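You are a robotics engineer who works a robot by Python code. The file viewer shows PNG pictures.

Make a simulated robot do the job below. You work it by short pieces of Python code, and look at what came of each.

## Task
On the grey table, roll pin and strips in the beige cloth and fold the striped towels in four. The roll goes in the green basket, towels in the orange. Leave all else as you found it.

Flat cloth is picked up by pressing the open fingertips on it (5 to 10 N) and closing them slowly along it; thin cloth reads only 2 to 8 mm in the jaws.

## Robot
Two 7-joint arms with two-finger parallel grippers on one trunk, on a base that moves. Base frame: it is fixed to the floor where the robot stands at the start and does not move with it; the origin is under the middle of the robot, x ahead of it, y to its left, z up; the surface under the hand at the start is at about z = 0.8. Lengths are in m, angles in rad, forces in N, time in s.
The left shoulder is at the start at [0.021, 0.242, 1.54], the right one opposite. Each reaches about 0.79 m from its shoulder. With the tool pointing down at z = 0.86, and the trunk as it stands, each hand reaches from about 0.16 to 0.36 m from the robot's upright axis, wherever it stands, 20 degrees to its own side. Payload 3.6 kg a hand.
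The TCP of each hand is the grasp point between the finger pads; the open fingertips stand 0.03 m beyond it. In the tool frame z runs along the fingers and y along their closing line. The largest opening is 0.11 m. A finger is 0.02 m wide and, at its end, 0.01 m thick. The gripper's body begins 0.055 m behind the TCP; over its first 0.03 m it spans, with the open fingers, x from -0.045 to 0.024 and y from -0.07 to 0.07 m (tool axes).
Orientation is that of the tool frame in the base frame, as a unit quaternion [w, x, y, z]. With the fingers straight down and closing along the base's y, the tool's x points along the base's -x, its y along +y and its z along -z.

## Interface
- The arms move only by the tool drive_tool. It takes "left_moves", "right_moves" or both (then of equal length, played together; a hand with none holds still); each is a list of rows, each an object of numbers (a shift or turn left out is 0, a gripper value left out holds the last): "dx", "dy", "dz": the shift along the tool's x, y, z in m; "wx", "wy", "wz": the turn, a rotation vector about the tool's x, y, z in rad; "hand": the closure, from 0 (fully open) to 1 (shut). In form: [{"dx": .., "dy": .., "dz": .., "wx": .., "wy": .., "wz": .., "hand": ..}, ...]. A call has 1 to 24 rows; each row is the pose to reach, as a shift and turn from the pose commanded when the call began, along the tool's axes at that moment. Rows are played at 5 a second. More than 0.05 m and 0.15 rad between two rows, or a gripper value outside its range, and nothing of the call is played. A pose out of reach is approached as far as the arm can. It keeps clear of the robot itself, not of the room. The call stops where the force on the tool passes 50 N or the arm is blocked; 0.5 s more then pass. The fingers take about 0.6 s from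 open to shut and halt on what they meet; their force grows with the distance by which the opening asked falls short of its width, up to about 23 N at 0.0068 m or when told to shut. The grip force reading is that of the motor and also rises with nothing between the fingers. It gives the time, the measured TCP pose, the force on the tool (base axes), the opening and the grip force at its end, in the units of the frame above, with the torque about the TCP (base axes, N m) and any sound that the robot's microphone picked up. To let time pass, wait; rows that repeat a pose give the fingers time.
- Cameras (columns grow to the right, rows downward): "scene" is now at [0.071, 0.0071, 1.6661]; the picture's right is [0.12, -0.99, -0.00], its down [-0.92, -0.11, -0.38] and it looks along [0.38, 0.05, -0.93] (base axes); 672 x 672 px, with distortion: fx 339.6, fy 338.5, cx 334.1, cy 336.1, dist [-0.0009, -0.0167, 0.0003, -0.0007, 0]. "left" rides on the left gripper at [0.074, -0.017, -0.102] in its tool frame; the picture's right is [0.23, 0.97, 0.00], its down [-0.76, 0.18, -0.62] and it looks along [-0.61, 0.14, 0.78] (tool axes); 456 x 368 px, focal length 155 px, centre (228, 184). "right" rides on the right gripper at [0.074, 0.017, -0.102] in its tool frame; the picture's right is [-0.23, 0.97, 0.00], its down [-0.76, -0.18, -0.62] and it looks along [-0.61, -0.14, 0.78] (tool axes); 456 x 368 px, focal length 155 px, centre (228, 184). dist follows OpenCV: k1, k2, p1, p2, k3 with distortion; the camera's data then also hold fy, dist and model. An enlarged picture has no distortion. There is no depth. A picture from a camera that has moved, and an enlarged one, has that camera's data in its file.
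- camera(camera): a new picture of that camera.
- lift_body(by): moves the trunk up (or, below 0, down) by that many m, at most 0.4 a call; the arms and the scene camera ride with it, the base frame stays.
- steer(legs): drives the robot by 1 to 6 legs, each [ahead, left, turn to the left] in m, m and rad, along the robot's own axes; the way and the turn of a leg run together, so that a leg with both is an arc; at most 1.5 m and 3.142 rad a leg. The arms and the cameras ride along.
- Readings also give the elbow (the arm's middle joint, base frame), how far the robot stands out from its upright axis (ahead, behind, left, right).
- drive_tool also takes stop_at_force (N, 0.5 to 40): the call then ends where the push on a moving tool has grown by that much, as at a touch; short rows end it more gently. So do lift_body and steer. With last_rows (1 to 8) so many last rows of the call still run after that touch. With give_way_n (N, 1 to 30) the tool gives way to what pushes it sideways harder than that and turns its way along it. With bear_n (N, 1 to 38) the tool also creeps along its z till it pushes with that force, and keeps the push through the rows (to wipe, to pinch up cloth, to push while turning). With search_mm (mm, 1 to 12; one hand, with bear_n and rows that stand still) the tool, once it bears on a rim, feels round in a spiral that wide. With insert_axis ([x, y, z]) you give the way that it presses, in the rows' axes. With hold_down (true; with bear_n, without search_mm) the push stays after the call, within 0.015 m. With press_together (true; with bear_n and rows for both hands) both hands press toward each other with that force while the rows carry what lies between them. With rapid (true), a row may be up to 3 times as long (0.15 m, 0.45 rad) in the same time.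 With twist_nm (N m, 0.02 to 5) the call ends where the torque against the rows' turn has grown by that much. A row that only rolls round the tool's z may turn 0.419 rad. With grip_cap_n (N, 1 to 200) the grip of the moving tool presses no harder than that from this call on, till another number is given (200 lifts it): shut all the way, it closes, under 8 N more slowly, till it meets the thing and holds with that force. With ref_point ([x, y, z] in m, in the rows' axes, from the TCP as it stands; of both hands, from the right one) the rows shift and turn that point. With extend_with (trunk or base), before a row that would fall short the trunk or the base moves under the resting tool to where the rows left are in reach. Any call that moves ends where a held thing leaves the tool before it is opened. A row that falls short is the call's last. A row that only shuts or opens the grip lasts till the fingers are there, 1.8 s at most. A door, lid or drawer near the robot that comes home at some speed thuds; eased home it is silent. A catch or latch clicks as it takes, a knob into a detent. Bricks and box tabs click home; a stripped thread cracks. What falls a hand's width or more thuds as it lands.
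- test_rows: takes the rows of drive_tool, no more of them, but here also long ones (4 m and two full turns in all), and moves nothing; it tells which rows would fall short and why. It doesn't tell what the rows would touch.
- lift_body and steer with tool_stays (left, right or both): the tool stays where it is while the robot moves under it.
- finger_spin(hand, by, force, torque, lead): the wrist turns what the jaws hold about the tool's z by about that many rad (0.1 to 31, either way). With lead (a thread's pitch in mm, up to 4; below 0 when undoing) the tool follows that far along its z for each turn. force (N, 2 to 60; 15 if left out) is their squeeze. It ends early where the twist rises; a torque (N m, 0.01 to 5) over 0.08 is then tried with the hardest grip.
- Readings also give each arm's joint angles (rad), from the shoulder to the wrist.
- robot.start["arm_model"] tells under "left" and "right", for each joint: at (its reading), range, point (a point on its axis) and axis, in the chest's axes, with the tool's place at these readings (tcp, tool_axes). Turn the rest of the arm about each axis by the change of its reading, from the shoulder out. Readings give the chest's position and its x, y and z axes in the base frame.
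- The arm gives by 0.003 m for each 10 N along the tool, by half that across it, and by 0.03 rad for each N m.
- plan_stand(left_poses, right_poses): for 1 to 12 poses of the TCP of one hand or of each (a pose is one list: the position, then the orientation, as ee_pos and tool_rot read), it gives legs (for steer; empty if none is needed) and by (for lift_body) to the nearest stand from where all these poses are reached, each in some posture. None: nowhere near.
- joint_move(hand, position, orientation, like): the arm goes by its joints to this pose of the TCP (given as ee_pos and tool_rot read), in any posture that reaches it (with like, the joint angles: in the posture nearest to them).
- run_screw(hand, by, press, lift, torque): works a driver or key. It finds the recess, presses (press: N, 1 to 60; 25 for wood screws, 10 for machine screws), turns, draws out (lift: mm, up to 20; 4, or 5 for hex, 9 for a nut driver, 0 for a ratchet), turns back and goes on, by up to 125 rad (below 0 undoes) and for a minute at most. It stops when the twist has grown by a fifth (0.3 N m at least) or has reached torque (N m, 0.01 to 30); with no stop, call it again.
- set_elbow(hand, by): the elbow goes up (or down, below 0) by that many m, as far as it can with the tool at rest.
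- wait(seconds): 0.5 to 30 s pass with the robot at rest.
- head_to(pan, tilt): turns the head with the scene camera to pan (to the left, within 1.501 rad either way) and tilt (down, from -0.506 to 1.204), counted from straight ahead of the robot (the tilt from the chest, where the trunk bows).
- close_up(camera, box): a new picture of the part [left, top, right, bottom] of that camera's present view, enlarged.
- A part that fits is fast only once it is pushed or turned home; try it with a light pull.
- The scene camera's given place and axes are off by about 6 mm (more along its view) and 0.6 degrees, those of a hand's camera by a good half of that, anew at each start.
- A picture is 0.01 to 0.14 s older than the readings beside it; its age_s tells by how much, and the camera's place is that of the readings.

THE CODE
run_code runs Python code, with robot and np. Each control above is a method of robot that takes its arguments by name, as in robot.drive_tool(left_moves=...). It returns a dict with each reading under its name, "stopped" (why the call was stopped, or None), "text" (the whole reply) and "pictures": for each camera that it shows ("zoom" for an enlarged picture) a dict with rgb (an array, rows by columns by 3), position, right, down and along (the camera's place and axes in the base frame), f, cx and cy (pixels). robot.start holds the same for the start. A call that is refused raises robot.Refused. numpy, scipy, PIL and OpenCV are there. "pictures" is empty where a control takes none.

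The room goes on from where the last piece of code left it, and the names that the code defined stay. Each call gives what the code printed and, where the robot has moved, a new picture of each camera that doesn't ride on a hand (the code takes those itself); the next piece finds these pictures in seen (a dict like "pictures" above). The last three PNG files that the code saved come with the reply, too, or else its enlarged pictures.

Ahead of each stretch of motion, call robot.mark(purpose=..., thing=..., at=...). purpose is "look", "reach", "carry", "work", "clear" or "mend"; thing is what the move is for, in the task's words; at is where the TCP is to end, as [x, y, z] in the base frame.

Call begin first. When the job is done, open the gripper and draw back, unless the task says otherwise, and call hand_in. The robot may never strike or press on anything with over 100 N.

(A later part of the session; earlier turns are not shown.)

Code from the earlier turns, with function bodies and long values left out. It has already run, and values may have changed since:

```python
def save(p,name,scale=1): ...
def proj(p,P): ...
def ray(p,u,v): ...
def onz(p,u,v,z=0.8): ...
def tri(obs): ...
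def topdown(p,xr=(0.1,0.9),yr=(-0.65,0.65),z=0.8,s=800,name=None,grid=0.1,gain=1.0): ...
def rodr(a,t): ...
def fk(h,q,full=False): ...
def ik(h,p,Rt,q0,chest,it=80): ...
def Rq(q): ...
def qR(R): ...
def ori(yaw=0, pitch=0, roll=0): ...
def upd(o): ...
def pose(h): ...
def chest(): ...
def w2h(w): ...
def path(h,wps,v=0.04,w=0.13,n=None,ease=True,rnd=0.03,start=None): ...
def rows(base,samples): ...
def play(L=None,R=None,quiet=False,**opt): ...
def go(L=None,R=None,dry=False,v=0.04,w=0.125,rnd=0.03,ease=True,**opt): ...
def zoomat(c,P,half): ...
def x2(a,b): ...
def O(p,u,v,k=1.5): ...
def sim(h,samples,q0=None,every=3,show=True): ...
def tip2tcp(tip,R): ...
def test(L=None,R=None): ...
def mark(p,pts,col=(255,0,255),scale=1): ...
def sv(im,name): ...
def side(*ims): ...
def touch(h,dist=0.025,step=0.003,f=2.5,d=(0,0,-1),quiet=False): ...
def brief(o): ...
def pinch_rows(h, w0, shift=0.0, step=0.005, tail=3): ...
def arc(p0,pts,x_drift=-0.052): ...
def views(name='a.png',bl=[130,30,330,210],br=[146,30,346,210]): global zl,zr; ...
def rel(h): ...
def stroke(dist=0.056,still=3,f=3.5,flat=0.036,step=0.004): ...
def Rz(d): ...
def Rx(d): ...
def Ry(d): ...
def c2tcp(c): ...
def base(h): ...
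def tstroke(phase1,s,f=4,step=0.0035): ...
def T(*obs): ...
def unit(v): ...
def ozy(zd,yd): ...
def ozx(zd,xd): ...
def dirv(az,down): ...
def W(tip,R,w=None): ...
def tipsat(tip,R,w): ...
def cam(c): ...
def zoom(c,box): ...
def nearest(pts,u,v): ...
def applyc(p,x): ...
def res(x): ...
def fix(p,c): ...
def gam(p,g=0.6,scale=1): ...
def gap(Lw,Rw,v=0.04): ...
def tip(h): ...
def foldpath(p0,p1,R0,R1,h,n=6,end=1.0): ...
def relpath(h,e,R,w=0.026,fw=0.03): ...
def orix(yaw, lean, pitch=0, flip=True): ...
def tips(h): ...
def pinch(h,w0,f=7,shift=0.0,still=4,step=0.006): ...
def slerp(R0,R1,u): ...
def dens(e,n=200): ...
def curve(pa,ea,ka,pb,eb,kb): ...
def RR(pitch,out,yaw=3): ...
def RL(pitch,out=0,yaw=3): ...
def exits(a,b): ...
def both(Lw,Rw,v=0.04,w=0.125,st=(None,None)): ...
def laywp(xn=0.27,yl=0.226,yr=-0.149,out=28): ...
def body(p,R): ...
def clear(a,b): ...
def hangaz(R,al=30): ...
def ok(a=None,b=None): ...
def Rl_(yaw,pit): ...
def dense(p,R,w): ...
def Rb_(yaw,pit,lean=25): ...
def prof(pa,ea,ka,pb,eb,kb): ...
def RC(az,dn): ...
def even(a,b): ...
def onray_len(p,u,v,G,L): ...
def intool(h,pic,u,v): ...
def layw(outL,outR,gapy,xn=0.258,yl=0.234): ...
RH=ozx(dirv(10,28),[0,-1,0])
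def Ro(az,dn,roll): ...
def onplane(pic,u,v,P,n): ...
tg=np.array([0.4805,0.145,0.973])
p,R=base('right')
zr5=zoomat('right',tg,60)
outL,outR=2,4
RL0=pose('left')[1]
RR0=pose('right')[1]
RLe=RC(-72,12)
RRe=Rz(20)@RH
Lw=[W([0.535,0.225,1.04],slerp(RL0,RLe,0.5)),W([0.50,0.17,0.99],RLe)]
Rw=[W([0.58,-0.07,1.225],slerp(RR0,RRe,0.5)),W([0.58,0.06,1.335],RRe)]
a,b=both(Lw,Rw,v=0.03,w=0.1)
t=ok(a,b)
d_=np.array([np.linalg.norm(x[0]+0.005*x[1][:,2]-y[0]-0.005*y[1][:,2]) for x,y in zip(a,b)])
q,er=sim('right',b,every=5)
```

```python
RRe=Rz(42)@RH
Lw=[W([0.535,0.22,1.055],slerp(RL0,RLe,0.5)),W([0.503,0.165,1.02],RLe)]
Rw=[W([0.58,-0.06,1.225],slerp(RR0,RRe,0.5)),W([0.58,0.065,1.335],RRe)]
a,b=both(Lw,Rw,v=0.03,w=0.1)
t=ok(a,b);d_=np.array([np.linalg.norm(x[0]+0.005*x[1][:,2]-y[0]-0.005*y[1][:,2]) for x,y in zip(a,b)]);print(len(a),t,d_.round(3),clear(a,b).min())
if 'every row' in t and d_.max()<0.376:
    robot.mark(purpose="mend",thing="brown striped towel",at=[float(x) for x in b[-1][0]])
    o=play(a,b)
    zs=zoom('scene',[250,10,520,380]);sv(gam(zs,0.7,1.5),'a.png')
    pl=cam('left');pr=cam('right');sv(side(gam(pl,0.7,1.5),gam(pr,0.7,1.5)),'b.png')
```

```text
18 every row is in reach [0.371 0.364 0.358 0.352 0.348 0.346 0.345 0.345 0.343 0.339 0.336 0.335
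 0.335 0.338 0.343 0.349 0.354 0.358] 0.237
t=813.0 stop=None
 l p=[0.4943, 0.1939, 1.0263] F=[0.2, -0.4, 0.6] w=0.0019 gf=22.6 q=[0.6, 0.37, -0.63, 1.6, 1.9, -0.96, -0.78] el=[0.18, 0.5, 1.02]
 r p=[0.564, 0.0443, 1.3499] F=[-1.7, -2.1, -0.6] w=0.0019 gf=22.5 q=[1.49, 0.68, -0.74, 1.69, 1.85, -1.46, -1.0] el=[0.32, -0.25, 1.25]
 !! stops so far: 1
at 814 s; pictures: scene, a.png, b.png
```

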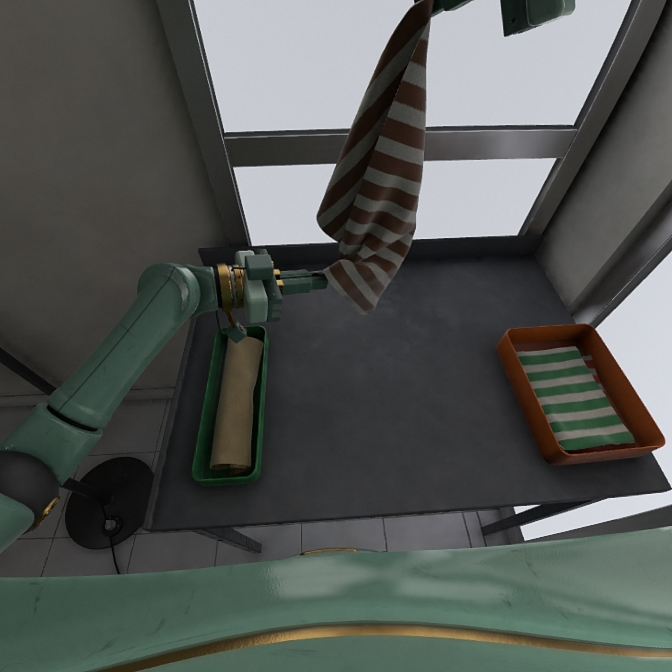

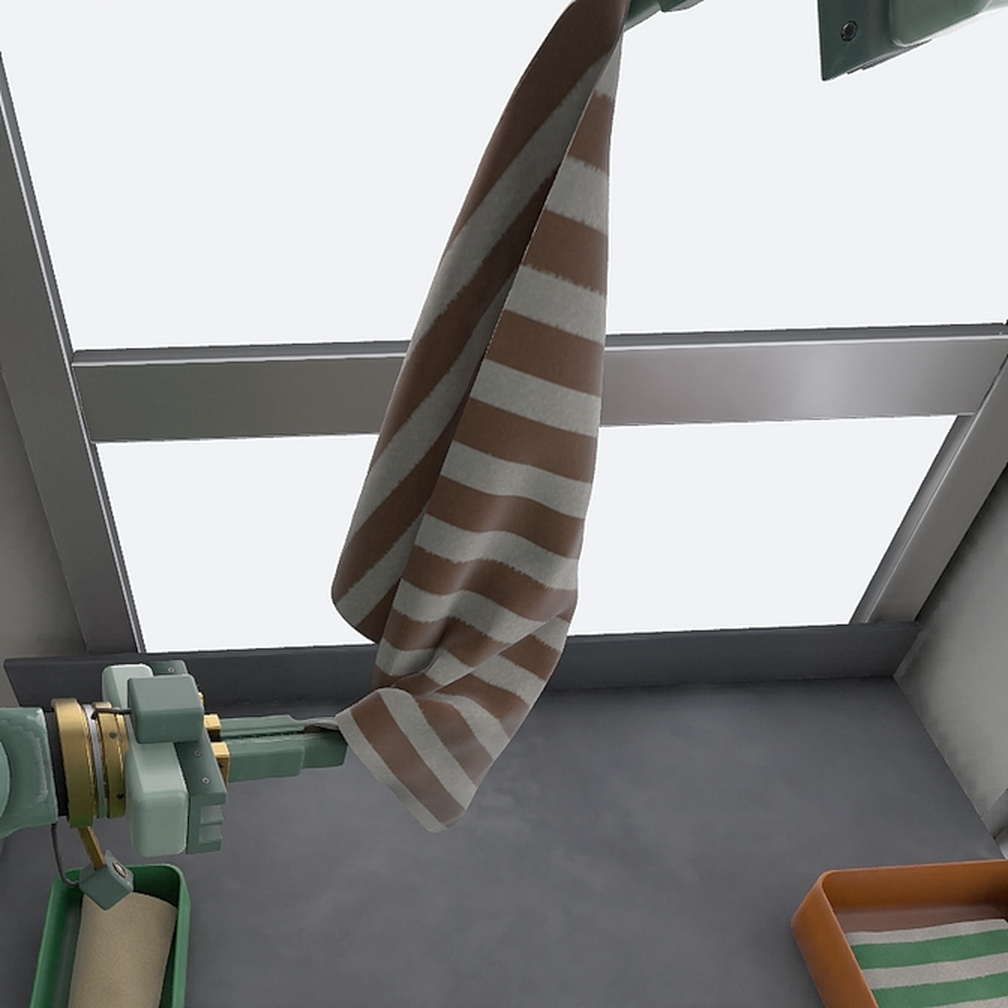

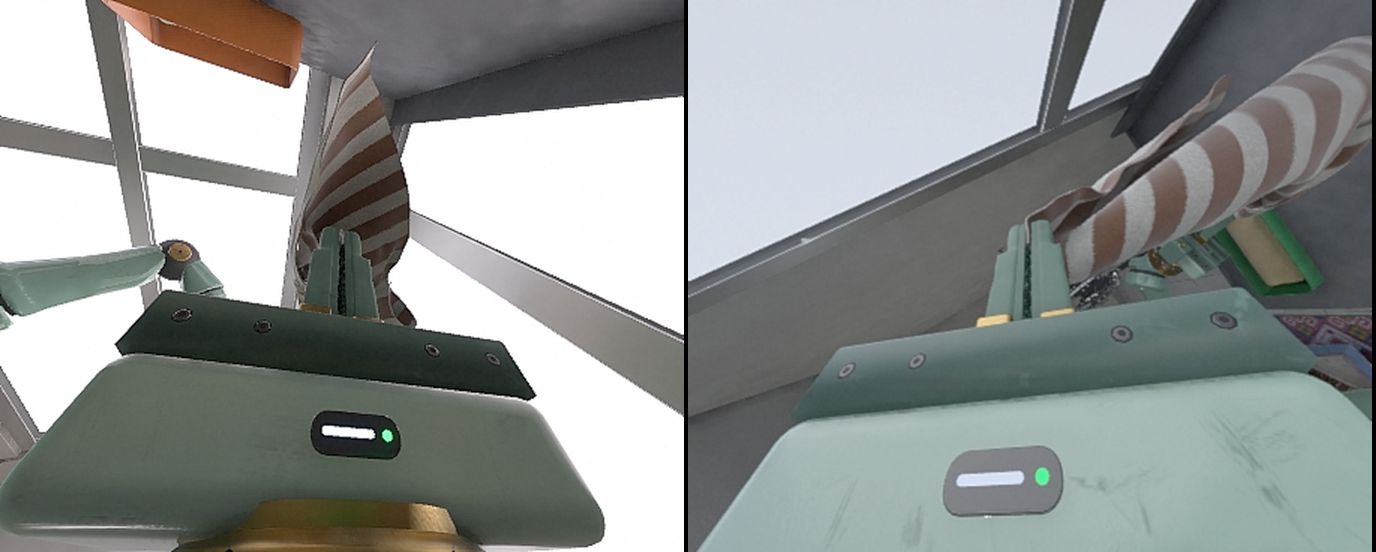

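```python
p,R=base('left');tp=tip('left')
a=[(p,R,w2h(0.035))]+path('left',[W(tp-0.035*R[:,2]+[0,0,-0.02],R,0.035)],0.015,0.1,start=(p,R,w2h(0.035)))
robot.mark(purpose="mend",thing="brown striped towel",at=[float(x) for x in a[-1][0]])
o=play(a);upd(robot.wait(seconds=3))
Pc=np.array([0.53,0.1,0.95])
zs=zoomat('scene',Pc,75);zl=zoomat('left',Pc,85)
sv(gam(zs,0.6,1.5),'a.png');sv(gam(zl,0.55,2),'b.png')
```

```text
t=815.6 stop=None
 l p=[0.4831, 0.226, 1.0131] F=[0.5, -0.3, 0.8] w=0.0348 gf=0.0 q=[0.54, 0.44, -0.58, 1.62, 1.98, -1.0, -0.84] el=[0.16, 0.52, 1.02]
 r p=[0.5638, 0.0444, 1.3499] F=[-1.5, -2.1, -0.3] w=0.0019 gf=22.6 q=[1.49, 0.68, -0.74, 1.69, 1.85, -1.46, -0.99] el=[0.32, -0.25, 1.25]
 !! stops so far: 1
at 819 s; pictures: scene, a.png, b.png
```

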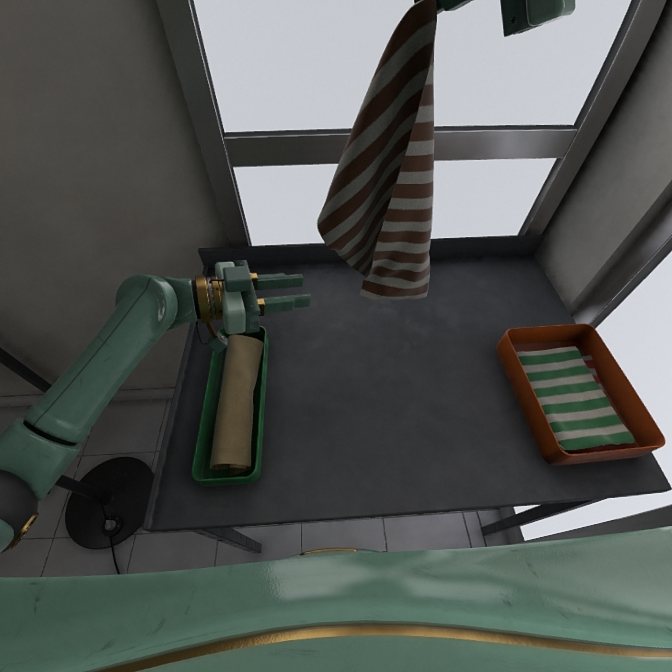

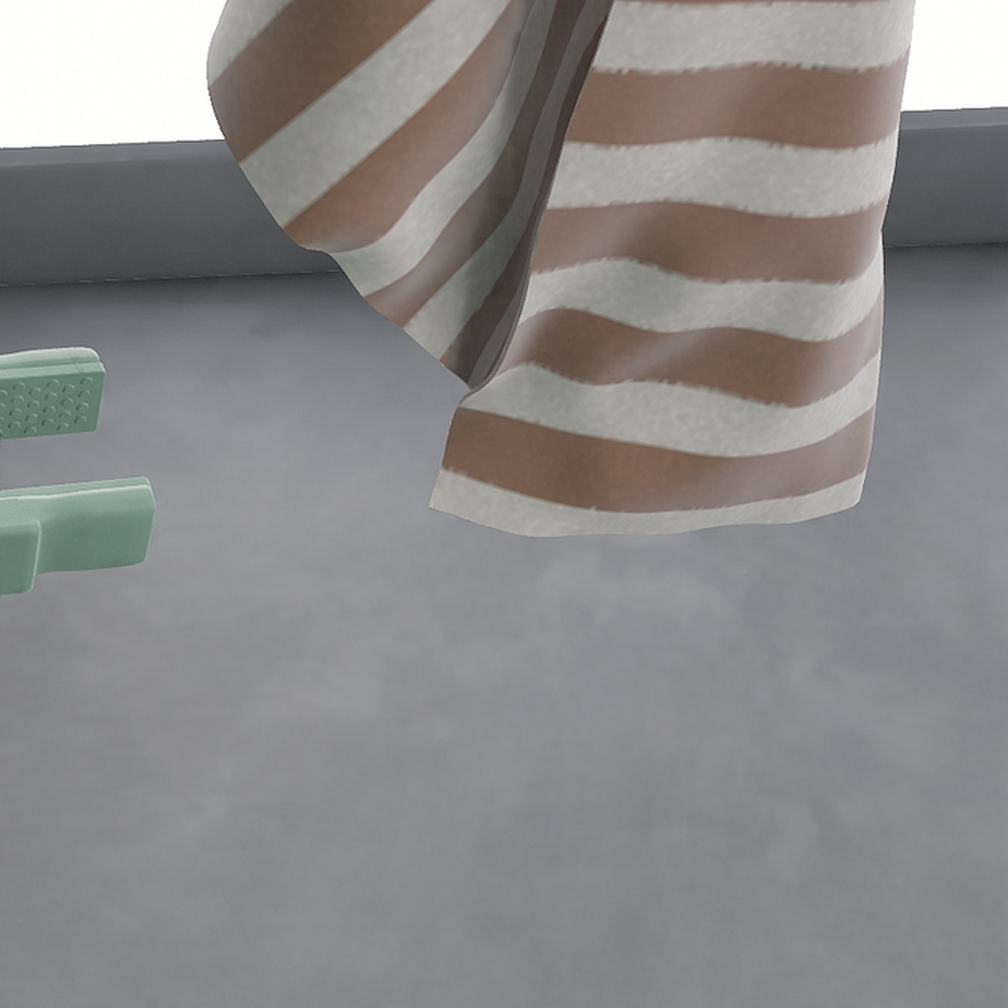

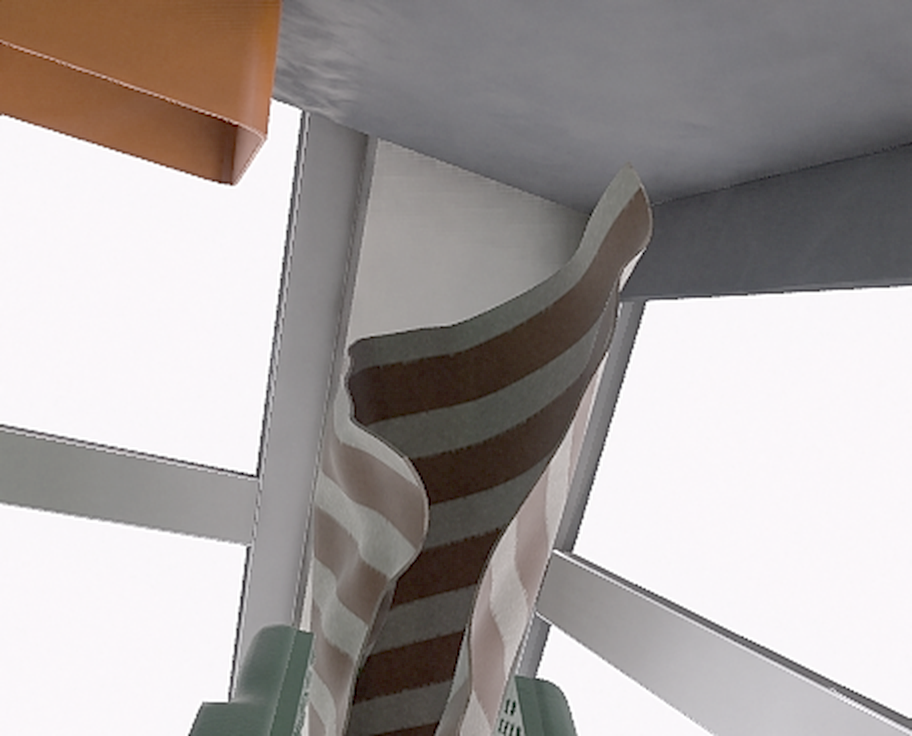

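```python
zl=zoomat('left',np.array([0.535,0.11,0.955]),35);sv(gam(zl,0.6,2.5),'a.png')
zs=zoomat('scene',np.array([0.535,0.10,0.955]),35);sv(gam(zs,0.6,1.3),'b.png')
```

```text
at 823 s; pictures: a.png, b.png
```

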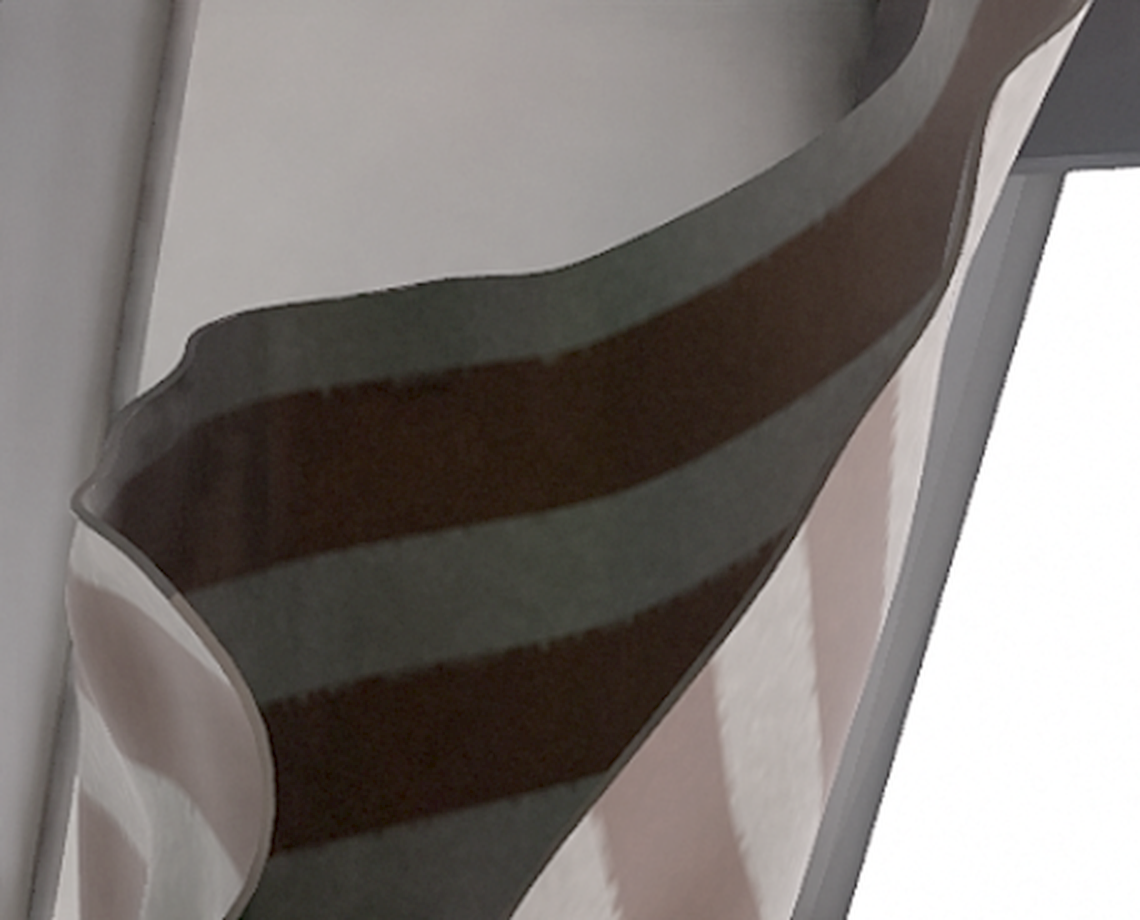

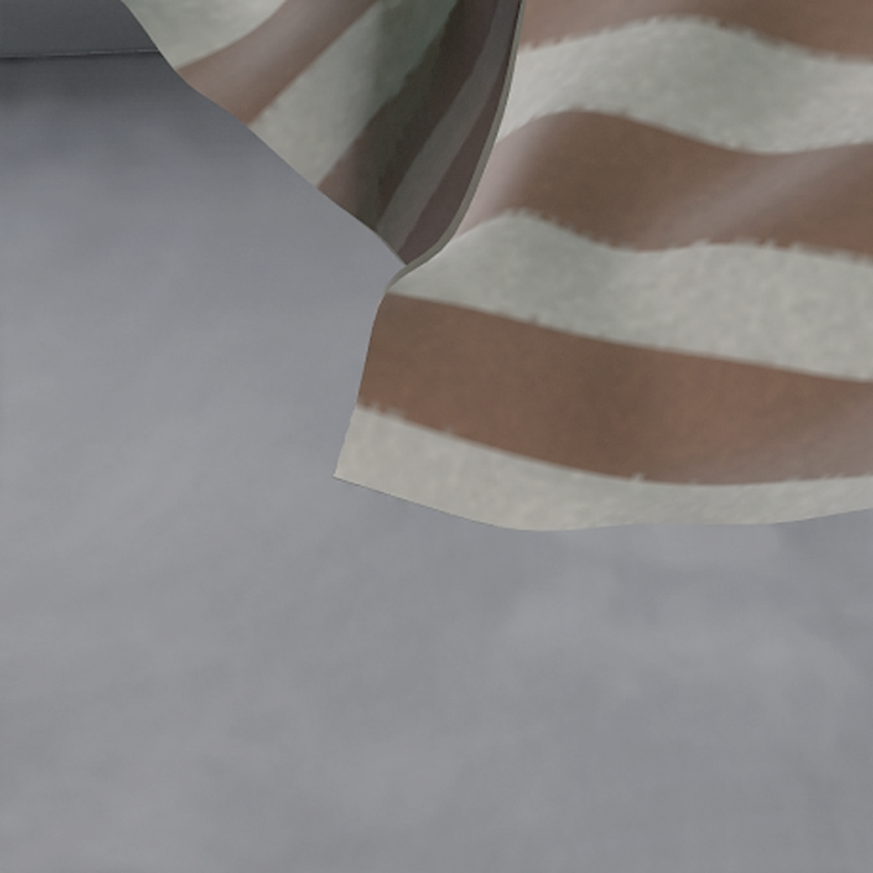

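```python
C=T((zs,335,477,1.3),(zl,177,595,2.5));b1=T((zs,357,405,1.3),(zl,225,670,2.5));b2=T((zs,387,293,1.3),(zl,255,885,2.5));k=T((zs,520,530,1.3),(zl,75,500,2.5))
e=curve(zs,[(400,495),(460,513),(600,526),(700,524),(850,512)],1.3,zl,np.array([(177,595),(125,540),(75,500),(110,430),(185,360),(200,325)]),2.5)
sd=unit(k-C);ld=unit(b2-C);print(sd,np.degrees(np.arctan2(sd[1],sd[0])),np.degrees(np.arcsin(sd[2])),ld)
print(tip('left'),tip('right'))
```

```text
[0.5041 0.1159 0.9745] [0.004 0.004]
[0.5111 0.1127 0.9802] [0.0049 0.0049]
[0.5178 0.1095 0.9967] [0.0038 0.0038]
[0.5006 0.0905 0.9694] [0.0029 0.0029]
[0.505 0.107 0.973] 0.0017 0
[0.505 0.099 0.972] 0.0 8
[0.505 0.08  0.97 ] 0.0 51
[0.506 0.066 0.969] 0.0 70
[0.513 0.043 0.964] 0.0 104
[-0.1314 -0.9716 -0.1967] -97.70083937905646 -11.341536487352737 [ 0.5112 -0.24    0.8253]
[0.4926 0.1976 1.0071] [0.5801 0.065  1.3357]
at 823 s; pictures: none, as the robot has not moved
```

```python
Rg=RC(-84,11);tg=np.array([0.5075,0.091,0.979])
a=path('left',[W(tg-0.055*Rg[:,2]+[0.003,0,0],Rg),W(tg,Rg)],0.022,0.08)
t=ok(a);print(len(a),t)
if 'every row' in t:
    robot.mark(purpose="mend",thing="brown striped towel",at=[float(x) for x in a[-1][0]])
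    o=play(a);upd(robot.wait(seconds=1))
    zs2=zoomat('scene',tg,40);zl2=zoomat('left',tg,70)
    sv(gam(zs2,0.6,1.5),'a.png');sv(gam(zl2,0.6,2.5),'b.png')
```

```text
6 every row is in reach
t=825.3 stop=None
 l p=[0.5039, 0.1204, 0.9849] F=[0.7, -0.4, 0.1] w=0.0348 gf=0.0 q=[0.72, 0.13, -0.68, 1.18, 2.1, -1.19, -1.04] el=[0.22, 0.43, 1.03]
 r p=[0.5638, 0.0442, 1.35] F=[-1.7, -2.2, -0.2] w=0.0019 gf=23.2 q=[1.49, 0.68, -0.74, 1.69, 1.85, -1.46, -0.99] el=[0.32, -0.25, 1.25]
 !! stops so far: 1
at 826 s; pictures: scene, a.png, b.png
```

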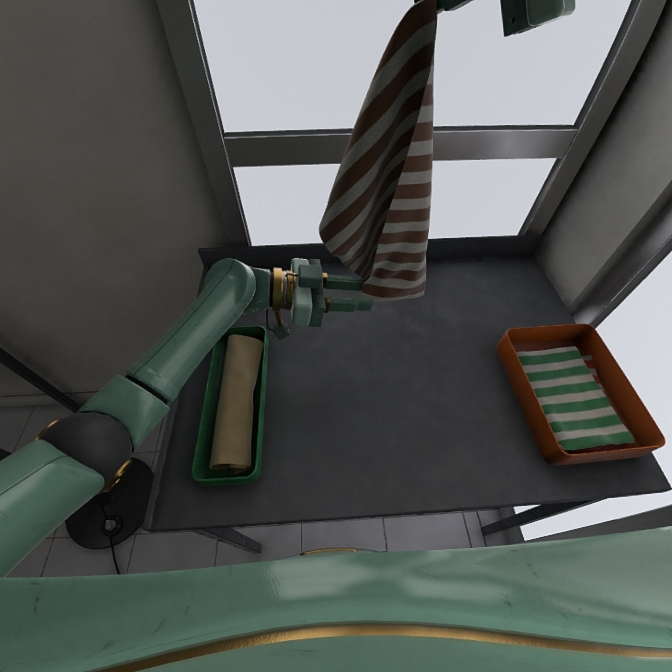

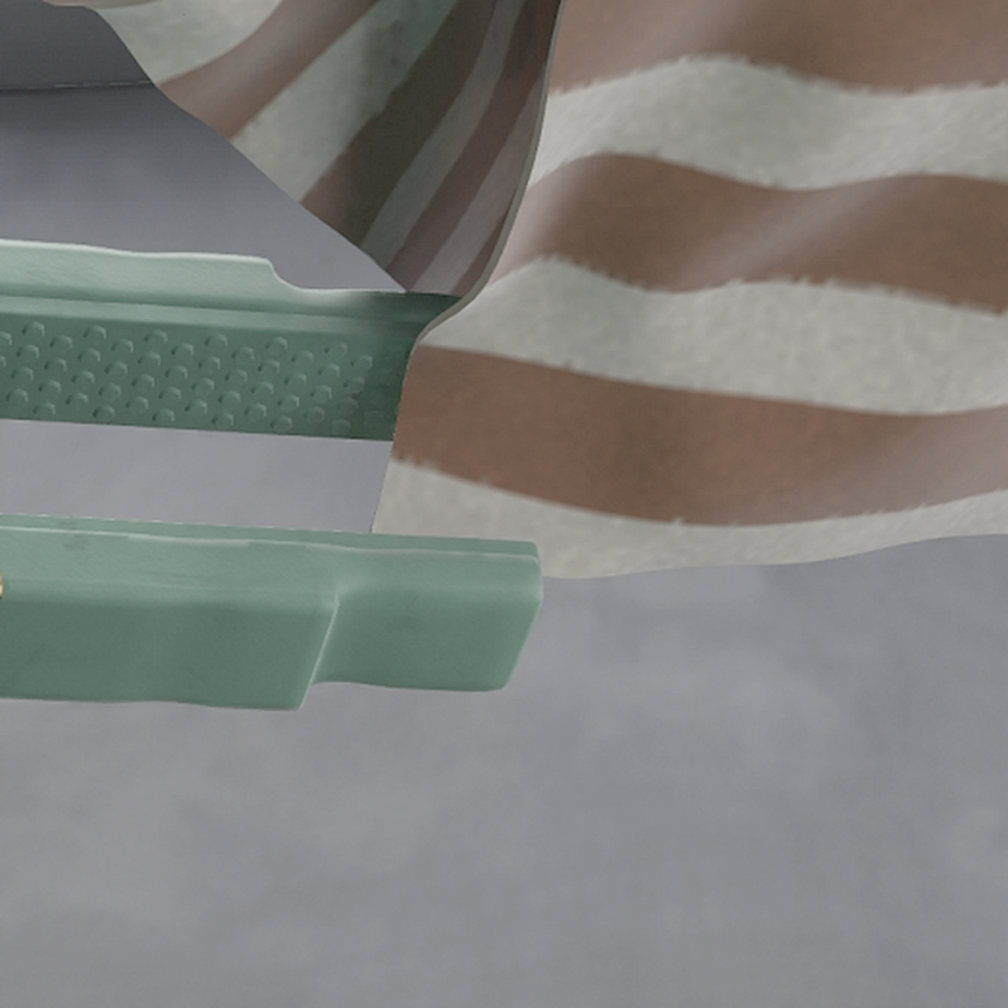

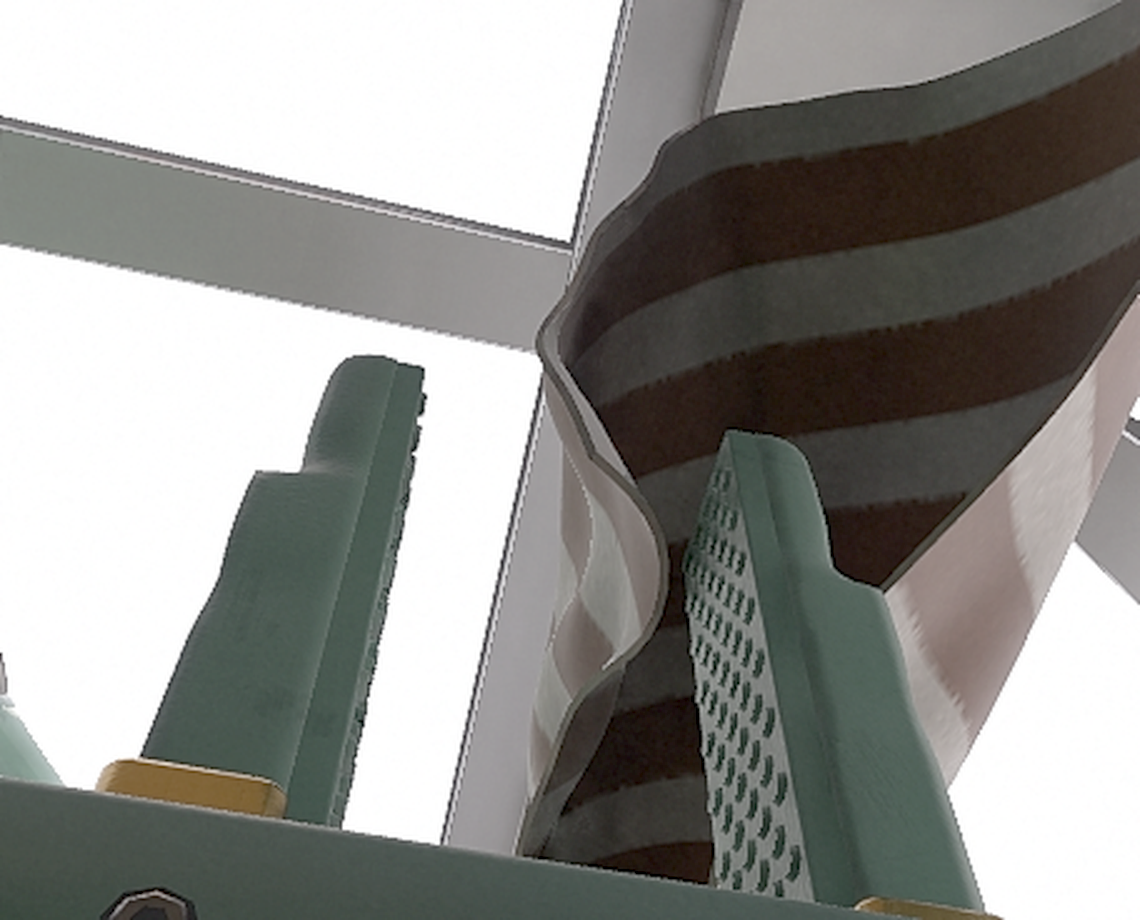

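```python
p,R=pose('left')
for a_,b_ in [((371,533),(590,457)),((392,458),(640,505)),((415,345),(645,640)),((565,578),(540,345))]:
    X=T((zs2,*a_,1.5),(zl2,*b_,2.5));print('  tool',np.round((X-p)@R,4))
tp=[p+R@np.array([x,y,0.03]) for x in(-0.01,0.01) for y in(-0.0175,0.0175)]
print(np.round([proj(zs2,x)*1.5 for x in tp]),np.round([proj(zl2,x)*2.5 for x in tp]))
```

```text
[0.5064 0.1085 0.973 ] [0.0008 0.0008]
  tool [0.0091 0.0013 0.0145]
[0.5143 0.1055 0.9788] [0.0013 0.0013]
  tool [0.0026 0.0088 0.0171]
[0.5196 0.1035 0.996 ] [0.0009 0.0009]
  tool [-0.0147  0.0138  0.0163]
[0.5029 0.0818 0.9686] [0.0004 0.0004]
  tool [ 0.0084 -0.0049  0.0411]
[[543. 554.]
 [501. 363.]
 [500. 653.]
 [461. 464.]] [[408. 501.]
 [683. 555.]
 [434. 353.]
 [730. 417.]]
at 826 s; pictures: none, as the robot has not moved
```

```python
p,R=base('left');p2=p+R@np.array([-0.001,0.003,0.009])
robot.mark(purpose="mend",thing="brown striped towel",at=[float(x) for x in p2])
o=play([((p+p2)/2,R,w2h(0.035)),(p2,R,w2h(0.035)),(p2,R,w2h(0.018)),(p2,R,1.0)],None,grip_cap_n=200)
zs2=zoomat('scene',tg,40);zl2=zoomat('left',tg,70)
sv(gam(zs2,0.6,1.5),'a.png');sv(gam(zl2,0.6,2.5),'b.png')
```

```text
t=828.3 stop=None
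 l p=[0.5074, 0.1117, 0.9834] F=[0.4, -0.3, 0.6] w=0.0022 gf=14.5 q=[0.73, 0.1, -0.68, 1.14, 2.09, -1.18, -1.05] el=[0.23, 0.42, 1.03]
 r p=[0.5639, 0.0442, 1.3499] F=[-1.7, -2.3, -0.4] w=0.0019 gf=22.9 q=[1.49, 0.68, -0.74, 1.69, 1.85, -1.46, -0.99] el=[0.32, -0.25, 1.25]
 !! stops so far: 1
at 829 s; pictures: scene, a.png, b.png
```

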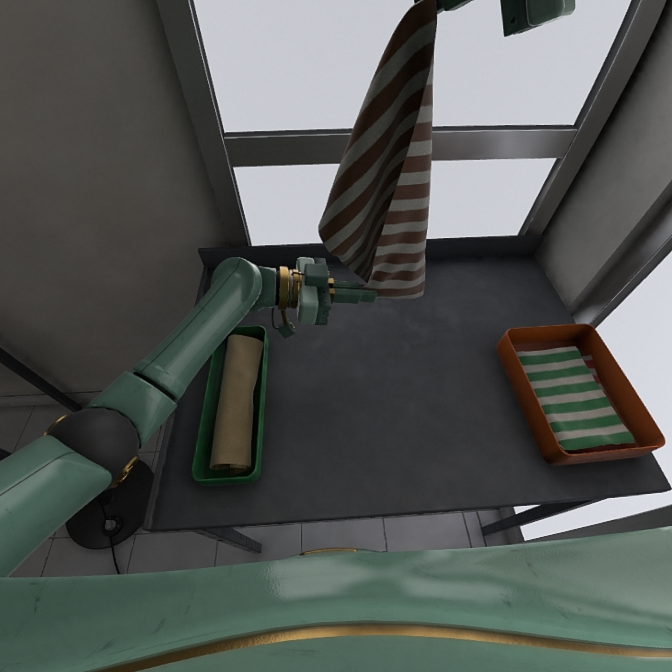

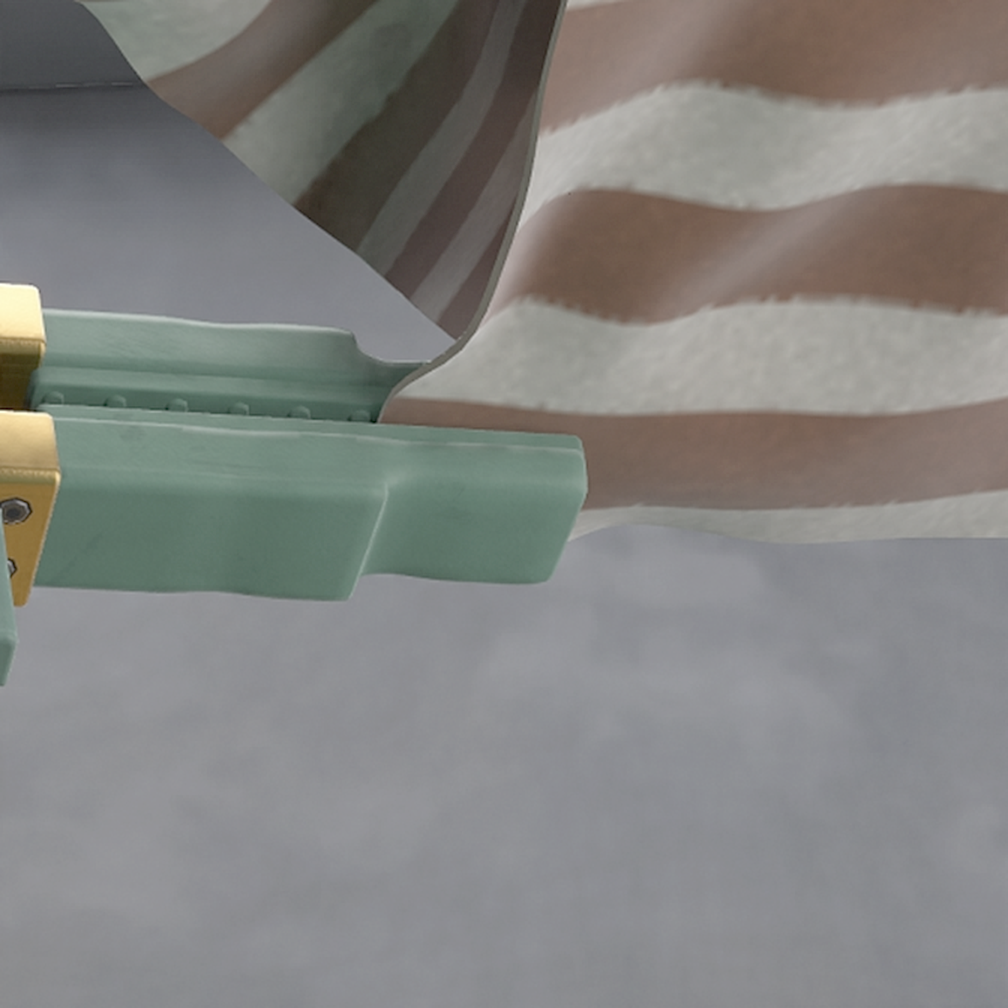

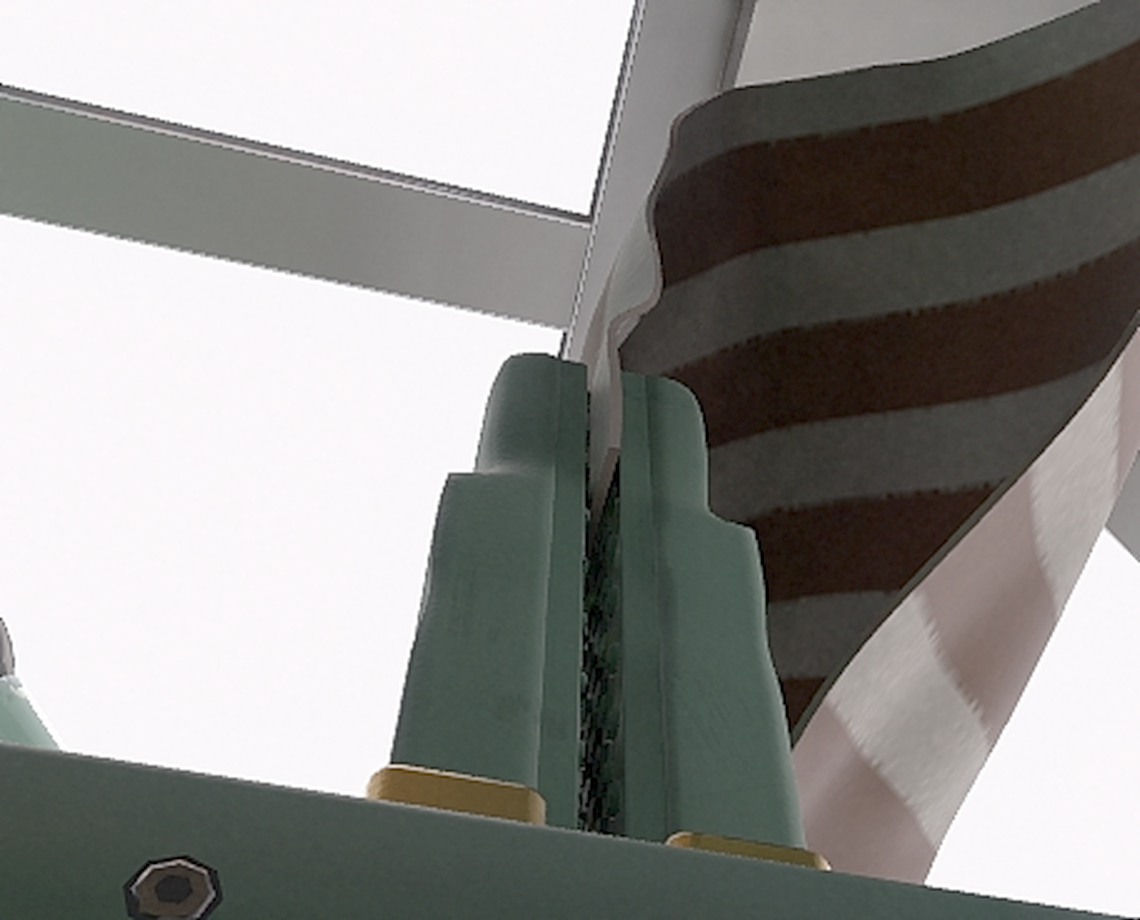

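```python
RL0=pose('left')[1];RR0=pose('right')[1];outL,outR=3,3
RLe,RRe=RL(45,outL),RR(45,outR)
Lw=[W([0.525,0.15,1.02],slerp(RL0,RLe,0.33)),W([0.545,0.205,1.07],slerp(RL0,RLe,0.68)),W([0.56,0.231,1.10],RLe)]
Rw=[W([0.58,-0.02,1.29],slerp(RR0,RRe,0.33)),W([0.58,-0.105,1.205],slerp(RR0,RRe,0.68)),W([0.579,-0.152,1.10],RRe)]
a,b=both(Lw,Rw,v=0.028,w=0.1)
t=ok(a,b);d_=np.array([np.linalg.norm(x[0]+0.005*x[1][:,2]-y[0]-0.005*y[1][:,2]) for x,y in zip(a,b)]);print(len(a),t,d_.round(3),clear(a,b).min())
q,er=sim('right',b,show=False);print(er[:,1].min())
if 'every row' in t and d_.max()<0.386:
    robot.mark(purpose="mend",thing="brown striped towel",at=[float(x) for x in b[-1][0]])
    o=play(a,b);upd(robot.wait(seconds=1.5))
    zs=zoom('scene',[220,110,580,400]);sv(gam(zs,0.7,1.5),'a.png')
    pl=cam('left');pr=cam('right');sv(side(gam(pl,0.7,1.5),gam(pr,0.7,1.5)),'b.png')
```

```text
19 every row is in reach [0.368 0.359 0.35  0.344 0.34  0.337 0.335 0.333 0.334 0.337 0.342 0.348
 0.352 0.356 0.36  0.366 0.372 0.377 0.381] 0.239
-0.3454405011669128
t=832.9 stop=None
 l p=[0.5388, 0.2288, 1.1219] F=[1.1, -0.2, 0.4] w=0.0019 gf=14.5 q=[1.34, 0.28, -1.23, 1.78, 1.24, -2.1, 0.38] el=[0.31, 0.48, 1.18]
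 r p=[0.559, -0.1507, 1.1207] F=[-1.1, -0.8, 0.3] w=0.0019 gf=23.9 q=[1.11, 1.1, -0.94, 1.99, 1.24, -1.52, -0.27] el=[0.22, -0.35, 1.2]
 !! stops so far: 1
at 834 s; pictures: scene, a.png, b.png
```

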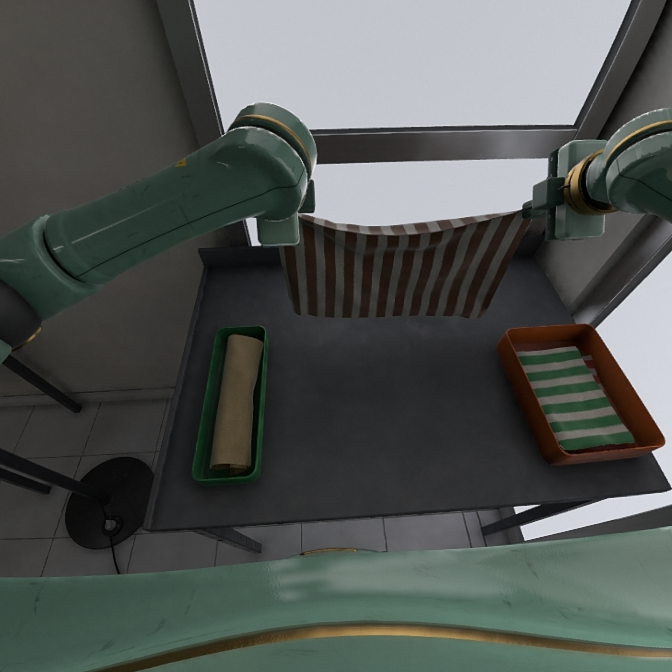

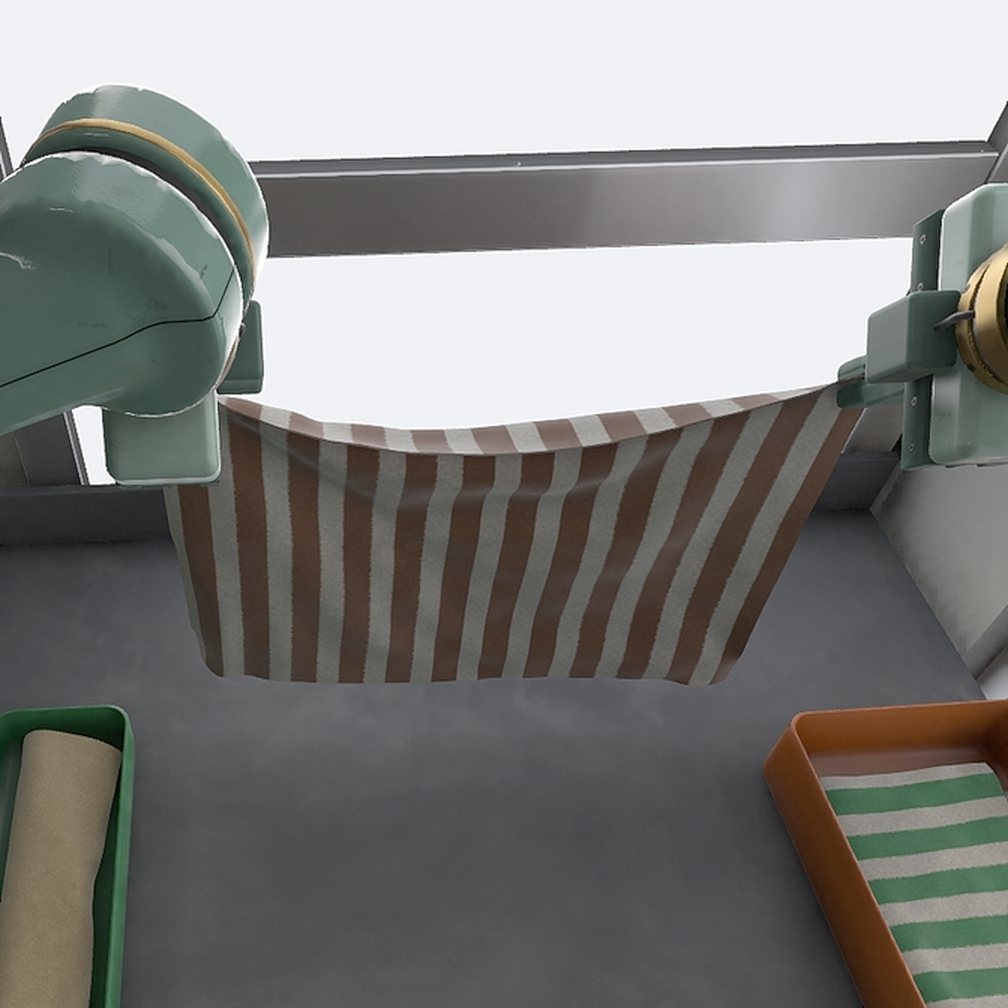

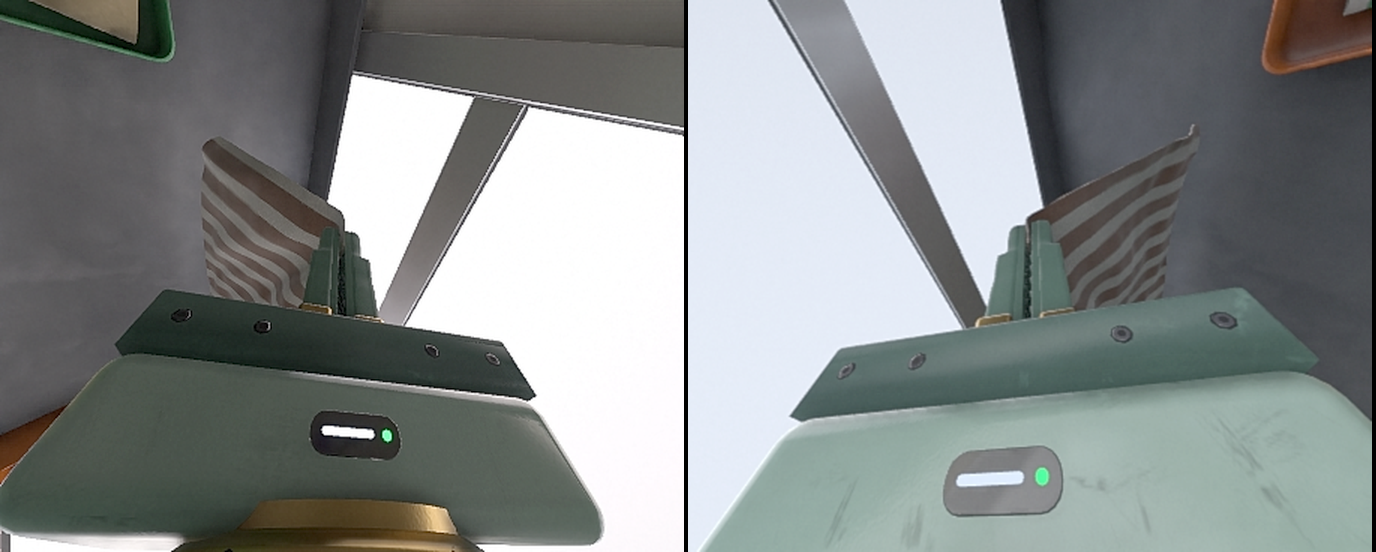

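```python
Lw,Rw=layw(outL,outR,0.390,xn=0.26,yl=0.234)
a,b=both(Lw,Rw,v=0.025,w=0.1)
t=ok(a,b);print(len(a),t)
q,er=sim('right',b,show=False);print(er[:,1].min())
if 'every row' in t:
    robot.mark(purpose="mend",thing="brown striped towel",at=[float(x) for x in b[-1][0]])
    o=play(a,b)
    zs=zoom('scene',[230,250,590,560]);sv(gam(zs,0.7,1.5),'a.png')
    pl=cam('left');pr=cam('right');sv(side(gam(pl,0.7,1.5),gam(pr,0.7,1.5)),'b.png')
```

```text
19 every row is in reach
-0.38518319326434836
t=838.6 stop=None
 l p=[0.2546, 0.2194, 0.8536] F=[0.9, -1.0, 0.5] w=0.0019 gf=14.5 q=[0.77, 0.38, -1.56, 2.08, 1.27, -2.15, 0.79] el=[0.2, 0.5, 1.03]
 r p=[0.2734, -0.1684, 0.8538] F=[-0.4, 0.1, -0.2] w=0.0019 gf=23.2 q=[0.47, 1.35, -1.26, 2.29, 0.94, -1.31, -0.02] el=[0.12, -0.38, 1.18]
 !! stops so far: 1
at 839 s; pictures: scene, a.png, b.png
```

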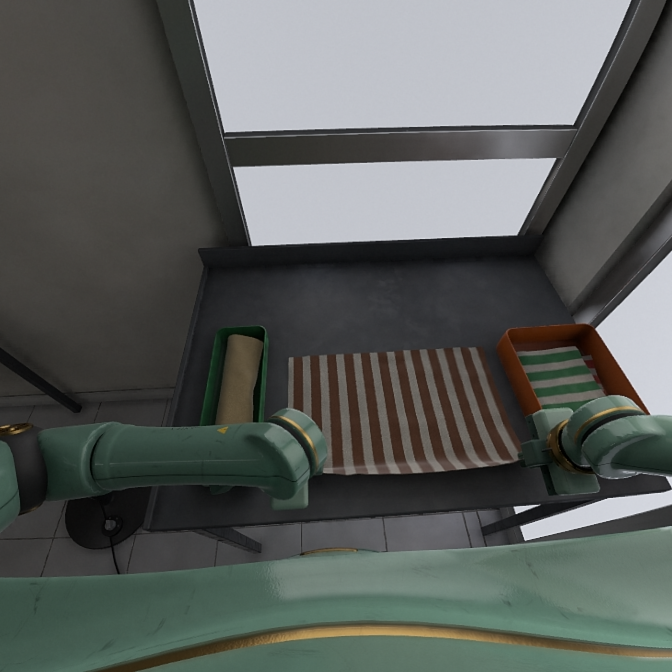

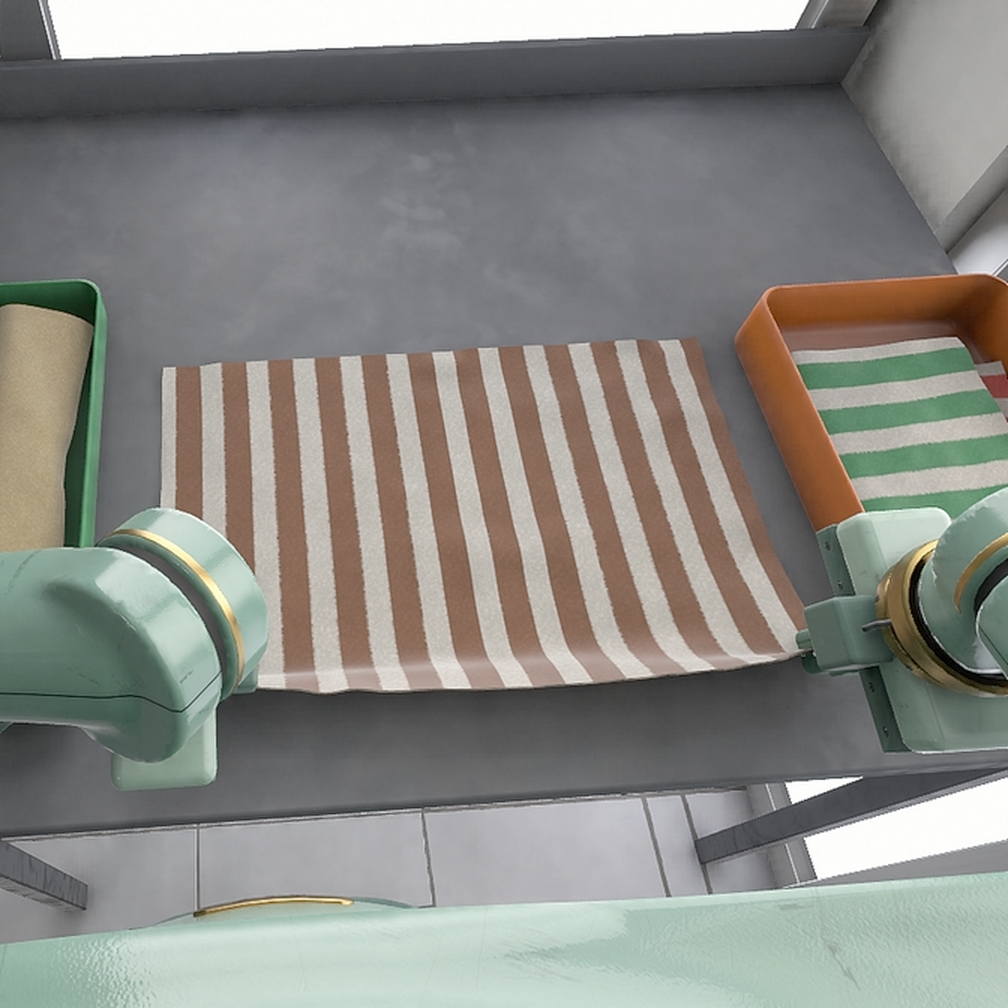

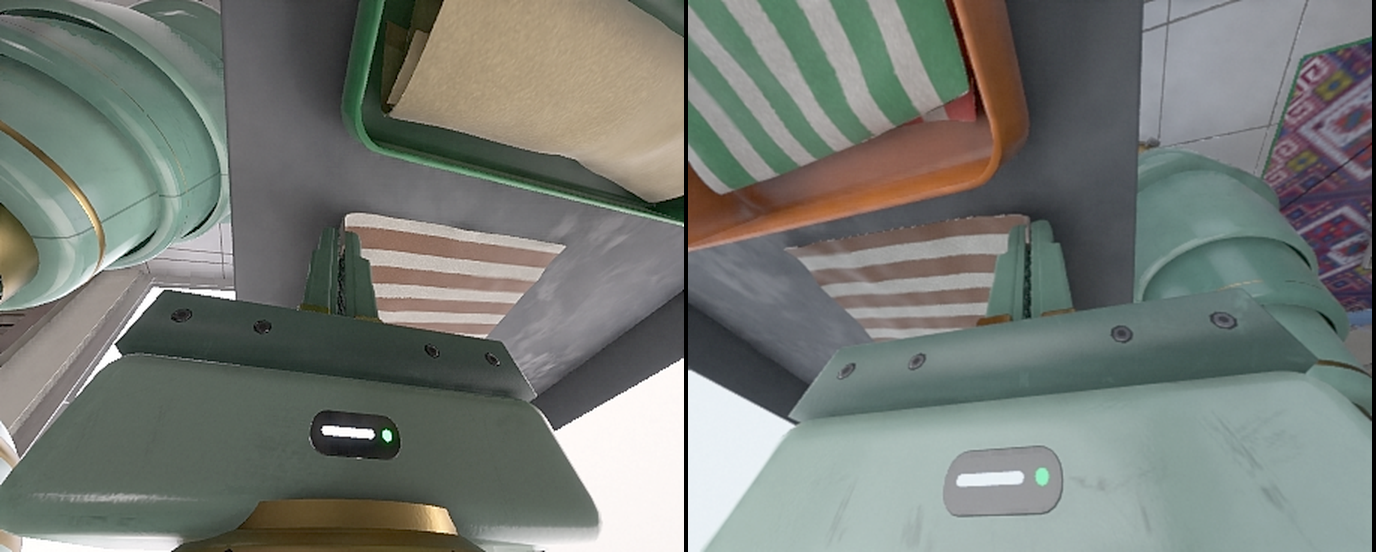

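```python
FL=onz(zs,162/1.5,367/1.5,0.802);FR=onz(zs,697/1.5,339/1.5,0.802)
print(FL,FR,np.linalg.norm(FL-FR),onz(pl,566/1.5,246/1.5,0.802),onz(pr,100/1.5,250/1.5,0.802))
print(tip('left'),tip('right'))
topdown(zs,(0.2,0.6),(-0.25,0.3),0.802,2000,'a.png',0.05,1.4)
zl=zoomat('left',tip('left'),40);zr=zoomat('right',tip('right'),40);sv(side(gam(zl,0.7,1.5),gam(zr,0.7,1.5)),'b.png')
print([ (n,np.round(globals()[n],4)) for n in ('EL','ER') if n in globals()])
```

```text
[0.4931 0.2475 0.802 ] [ 0.5232 -0.1697  0.802 ] 0.418227173490508 [0.4874 0.2473 0.802 ] [ 0.5392 -0.1628  0.802 ]
[0.2598 0.2213 0.8241] [ 0.2787 -0.1697  0.8243]
[('EL', array([0.479 , 0.2245, 0.818 ])), ('ER', array([ 0.4835, -0.1575,  0.817 ]))]
at 839 s; pictures: a.png, b.png
```

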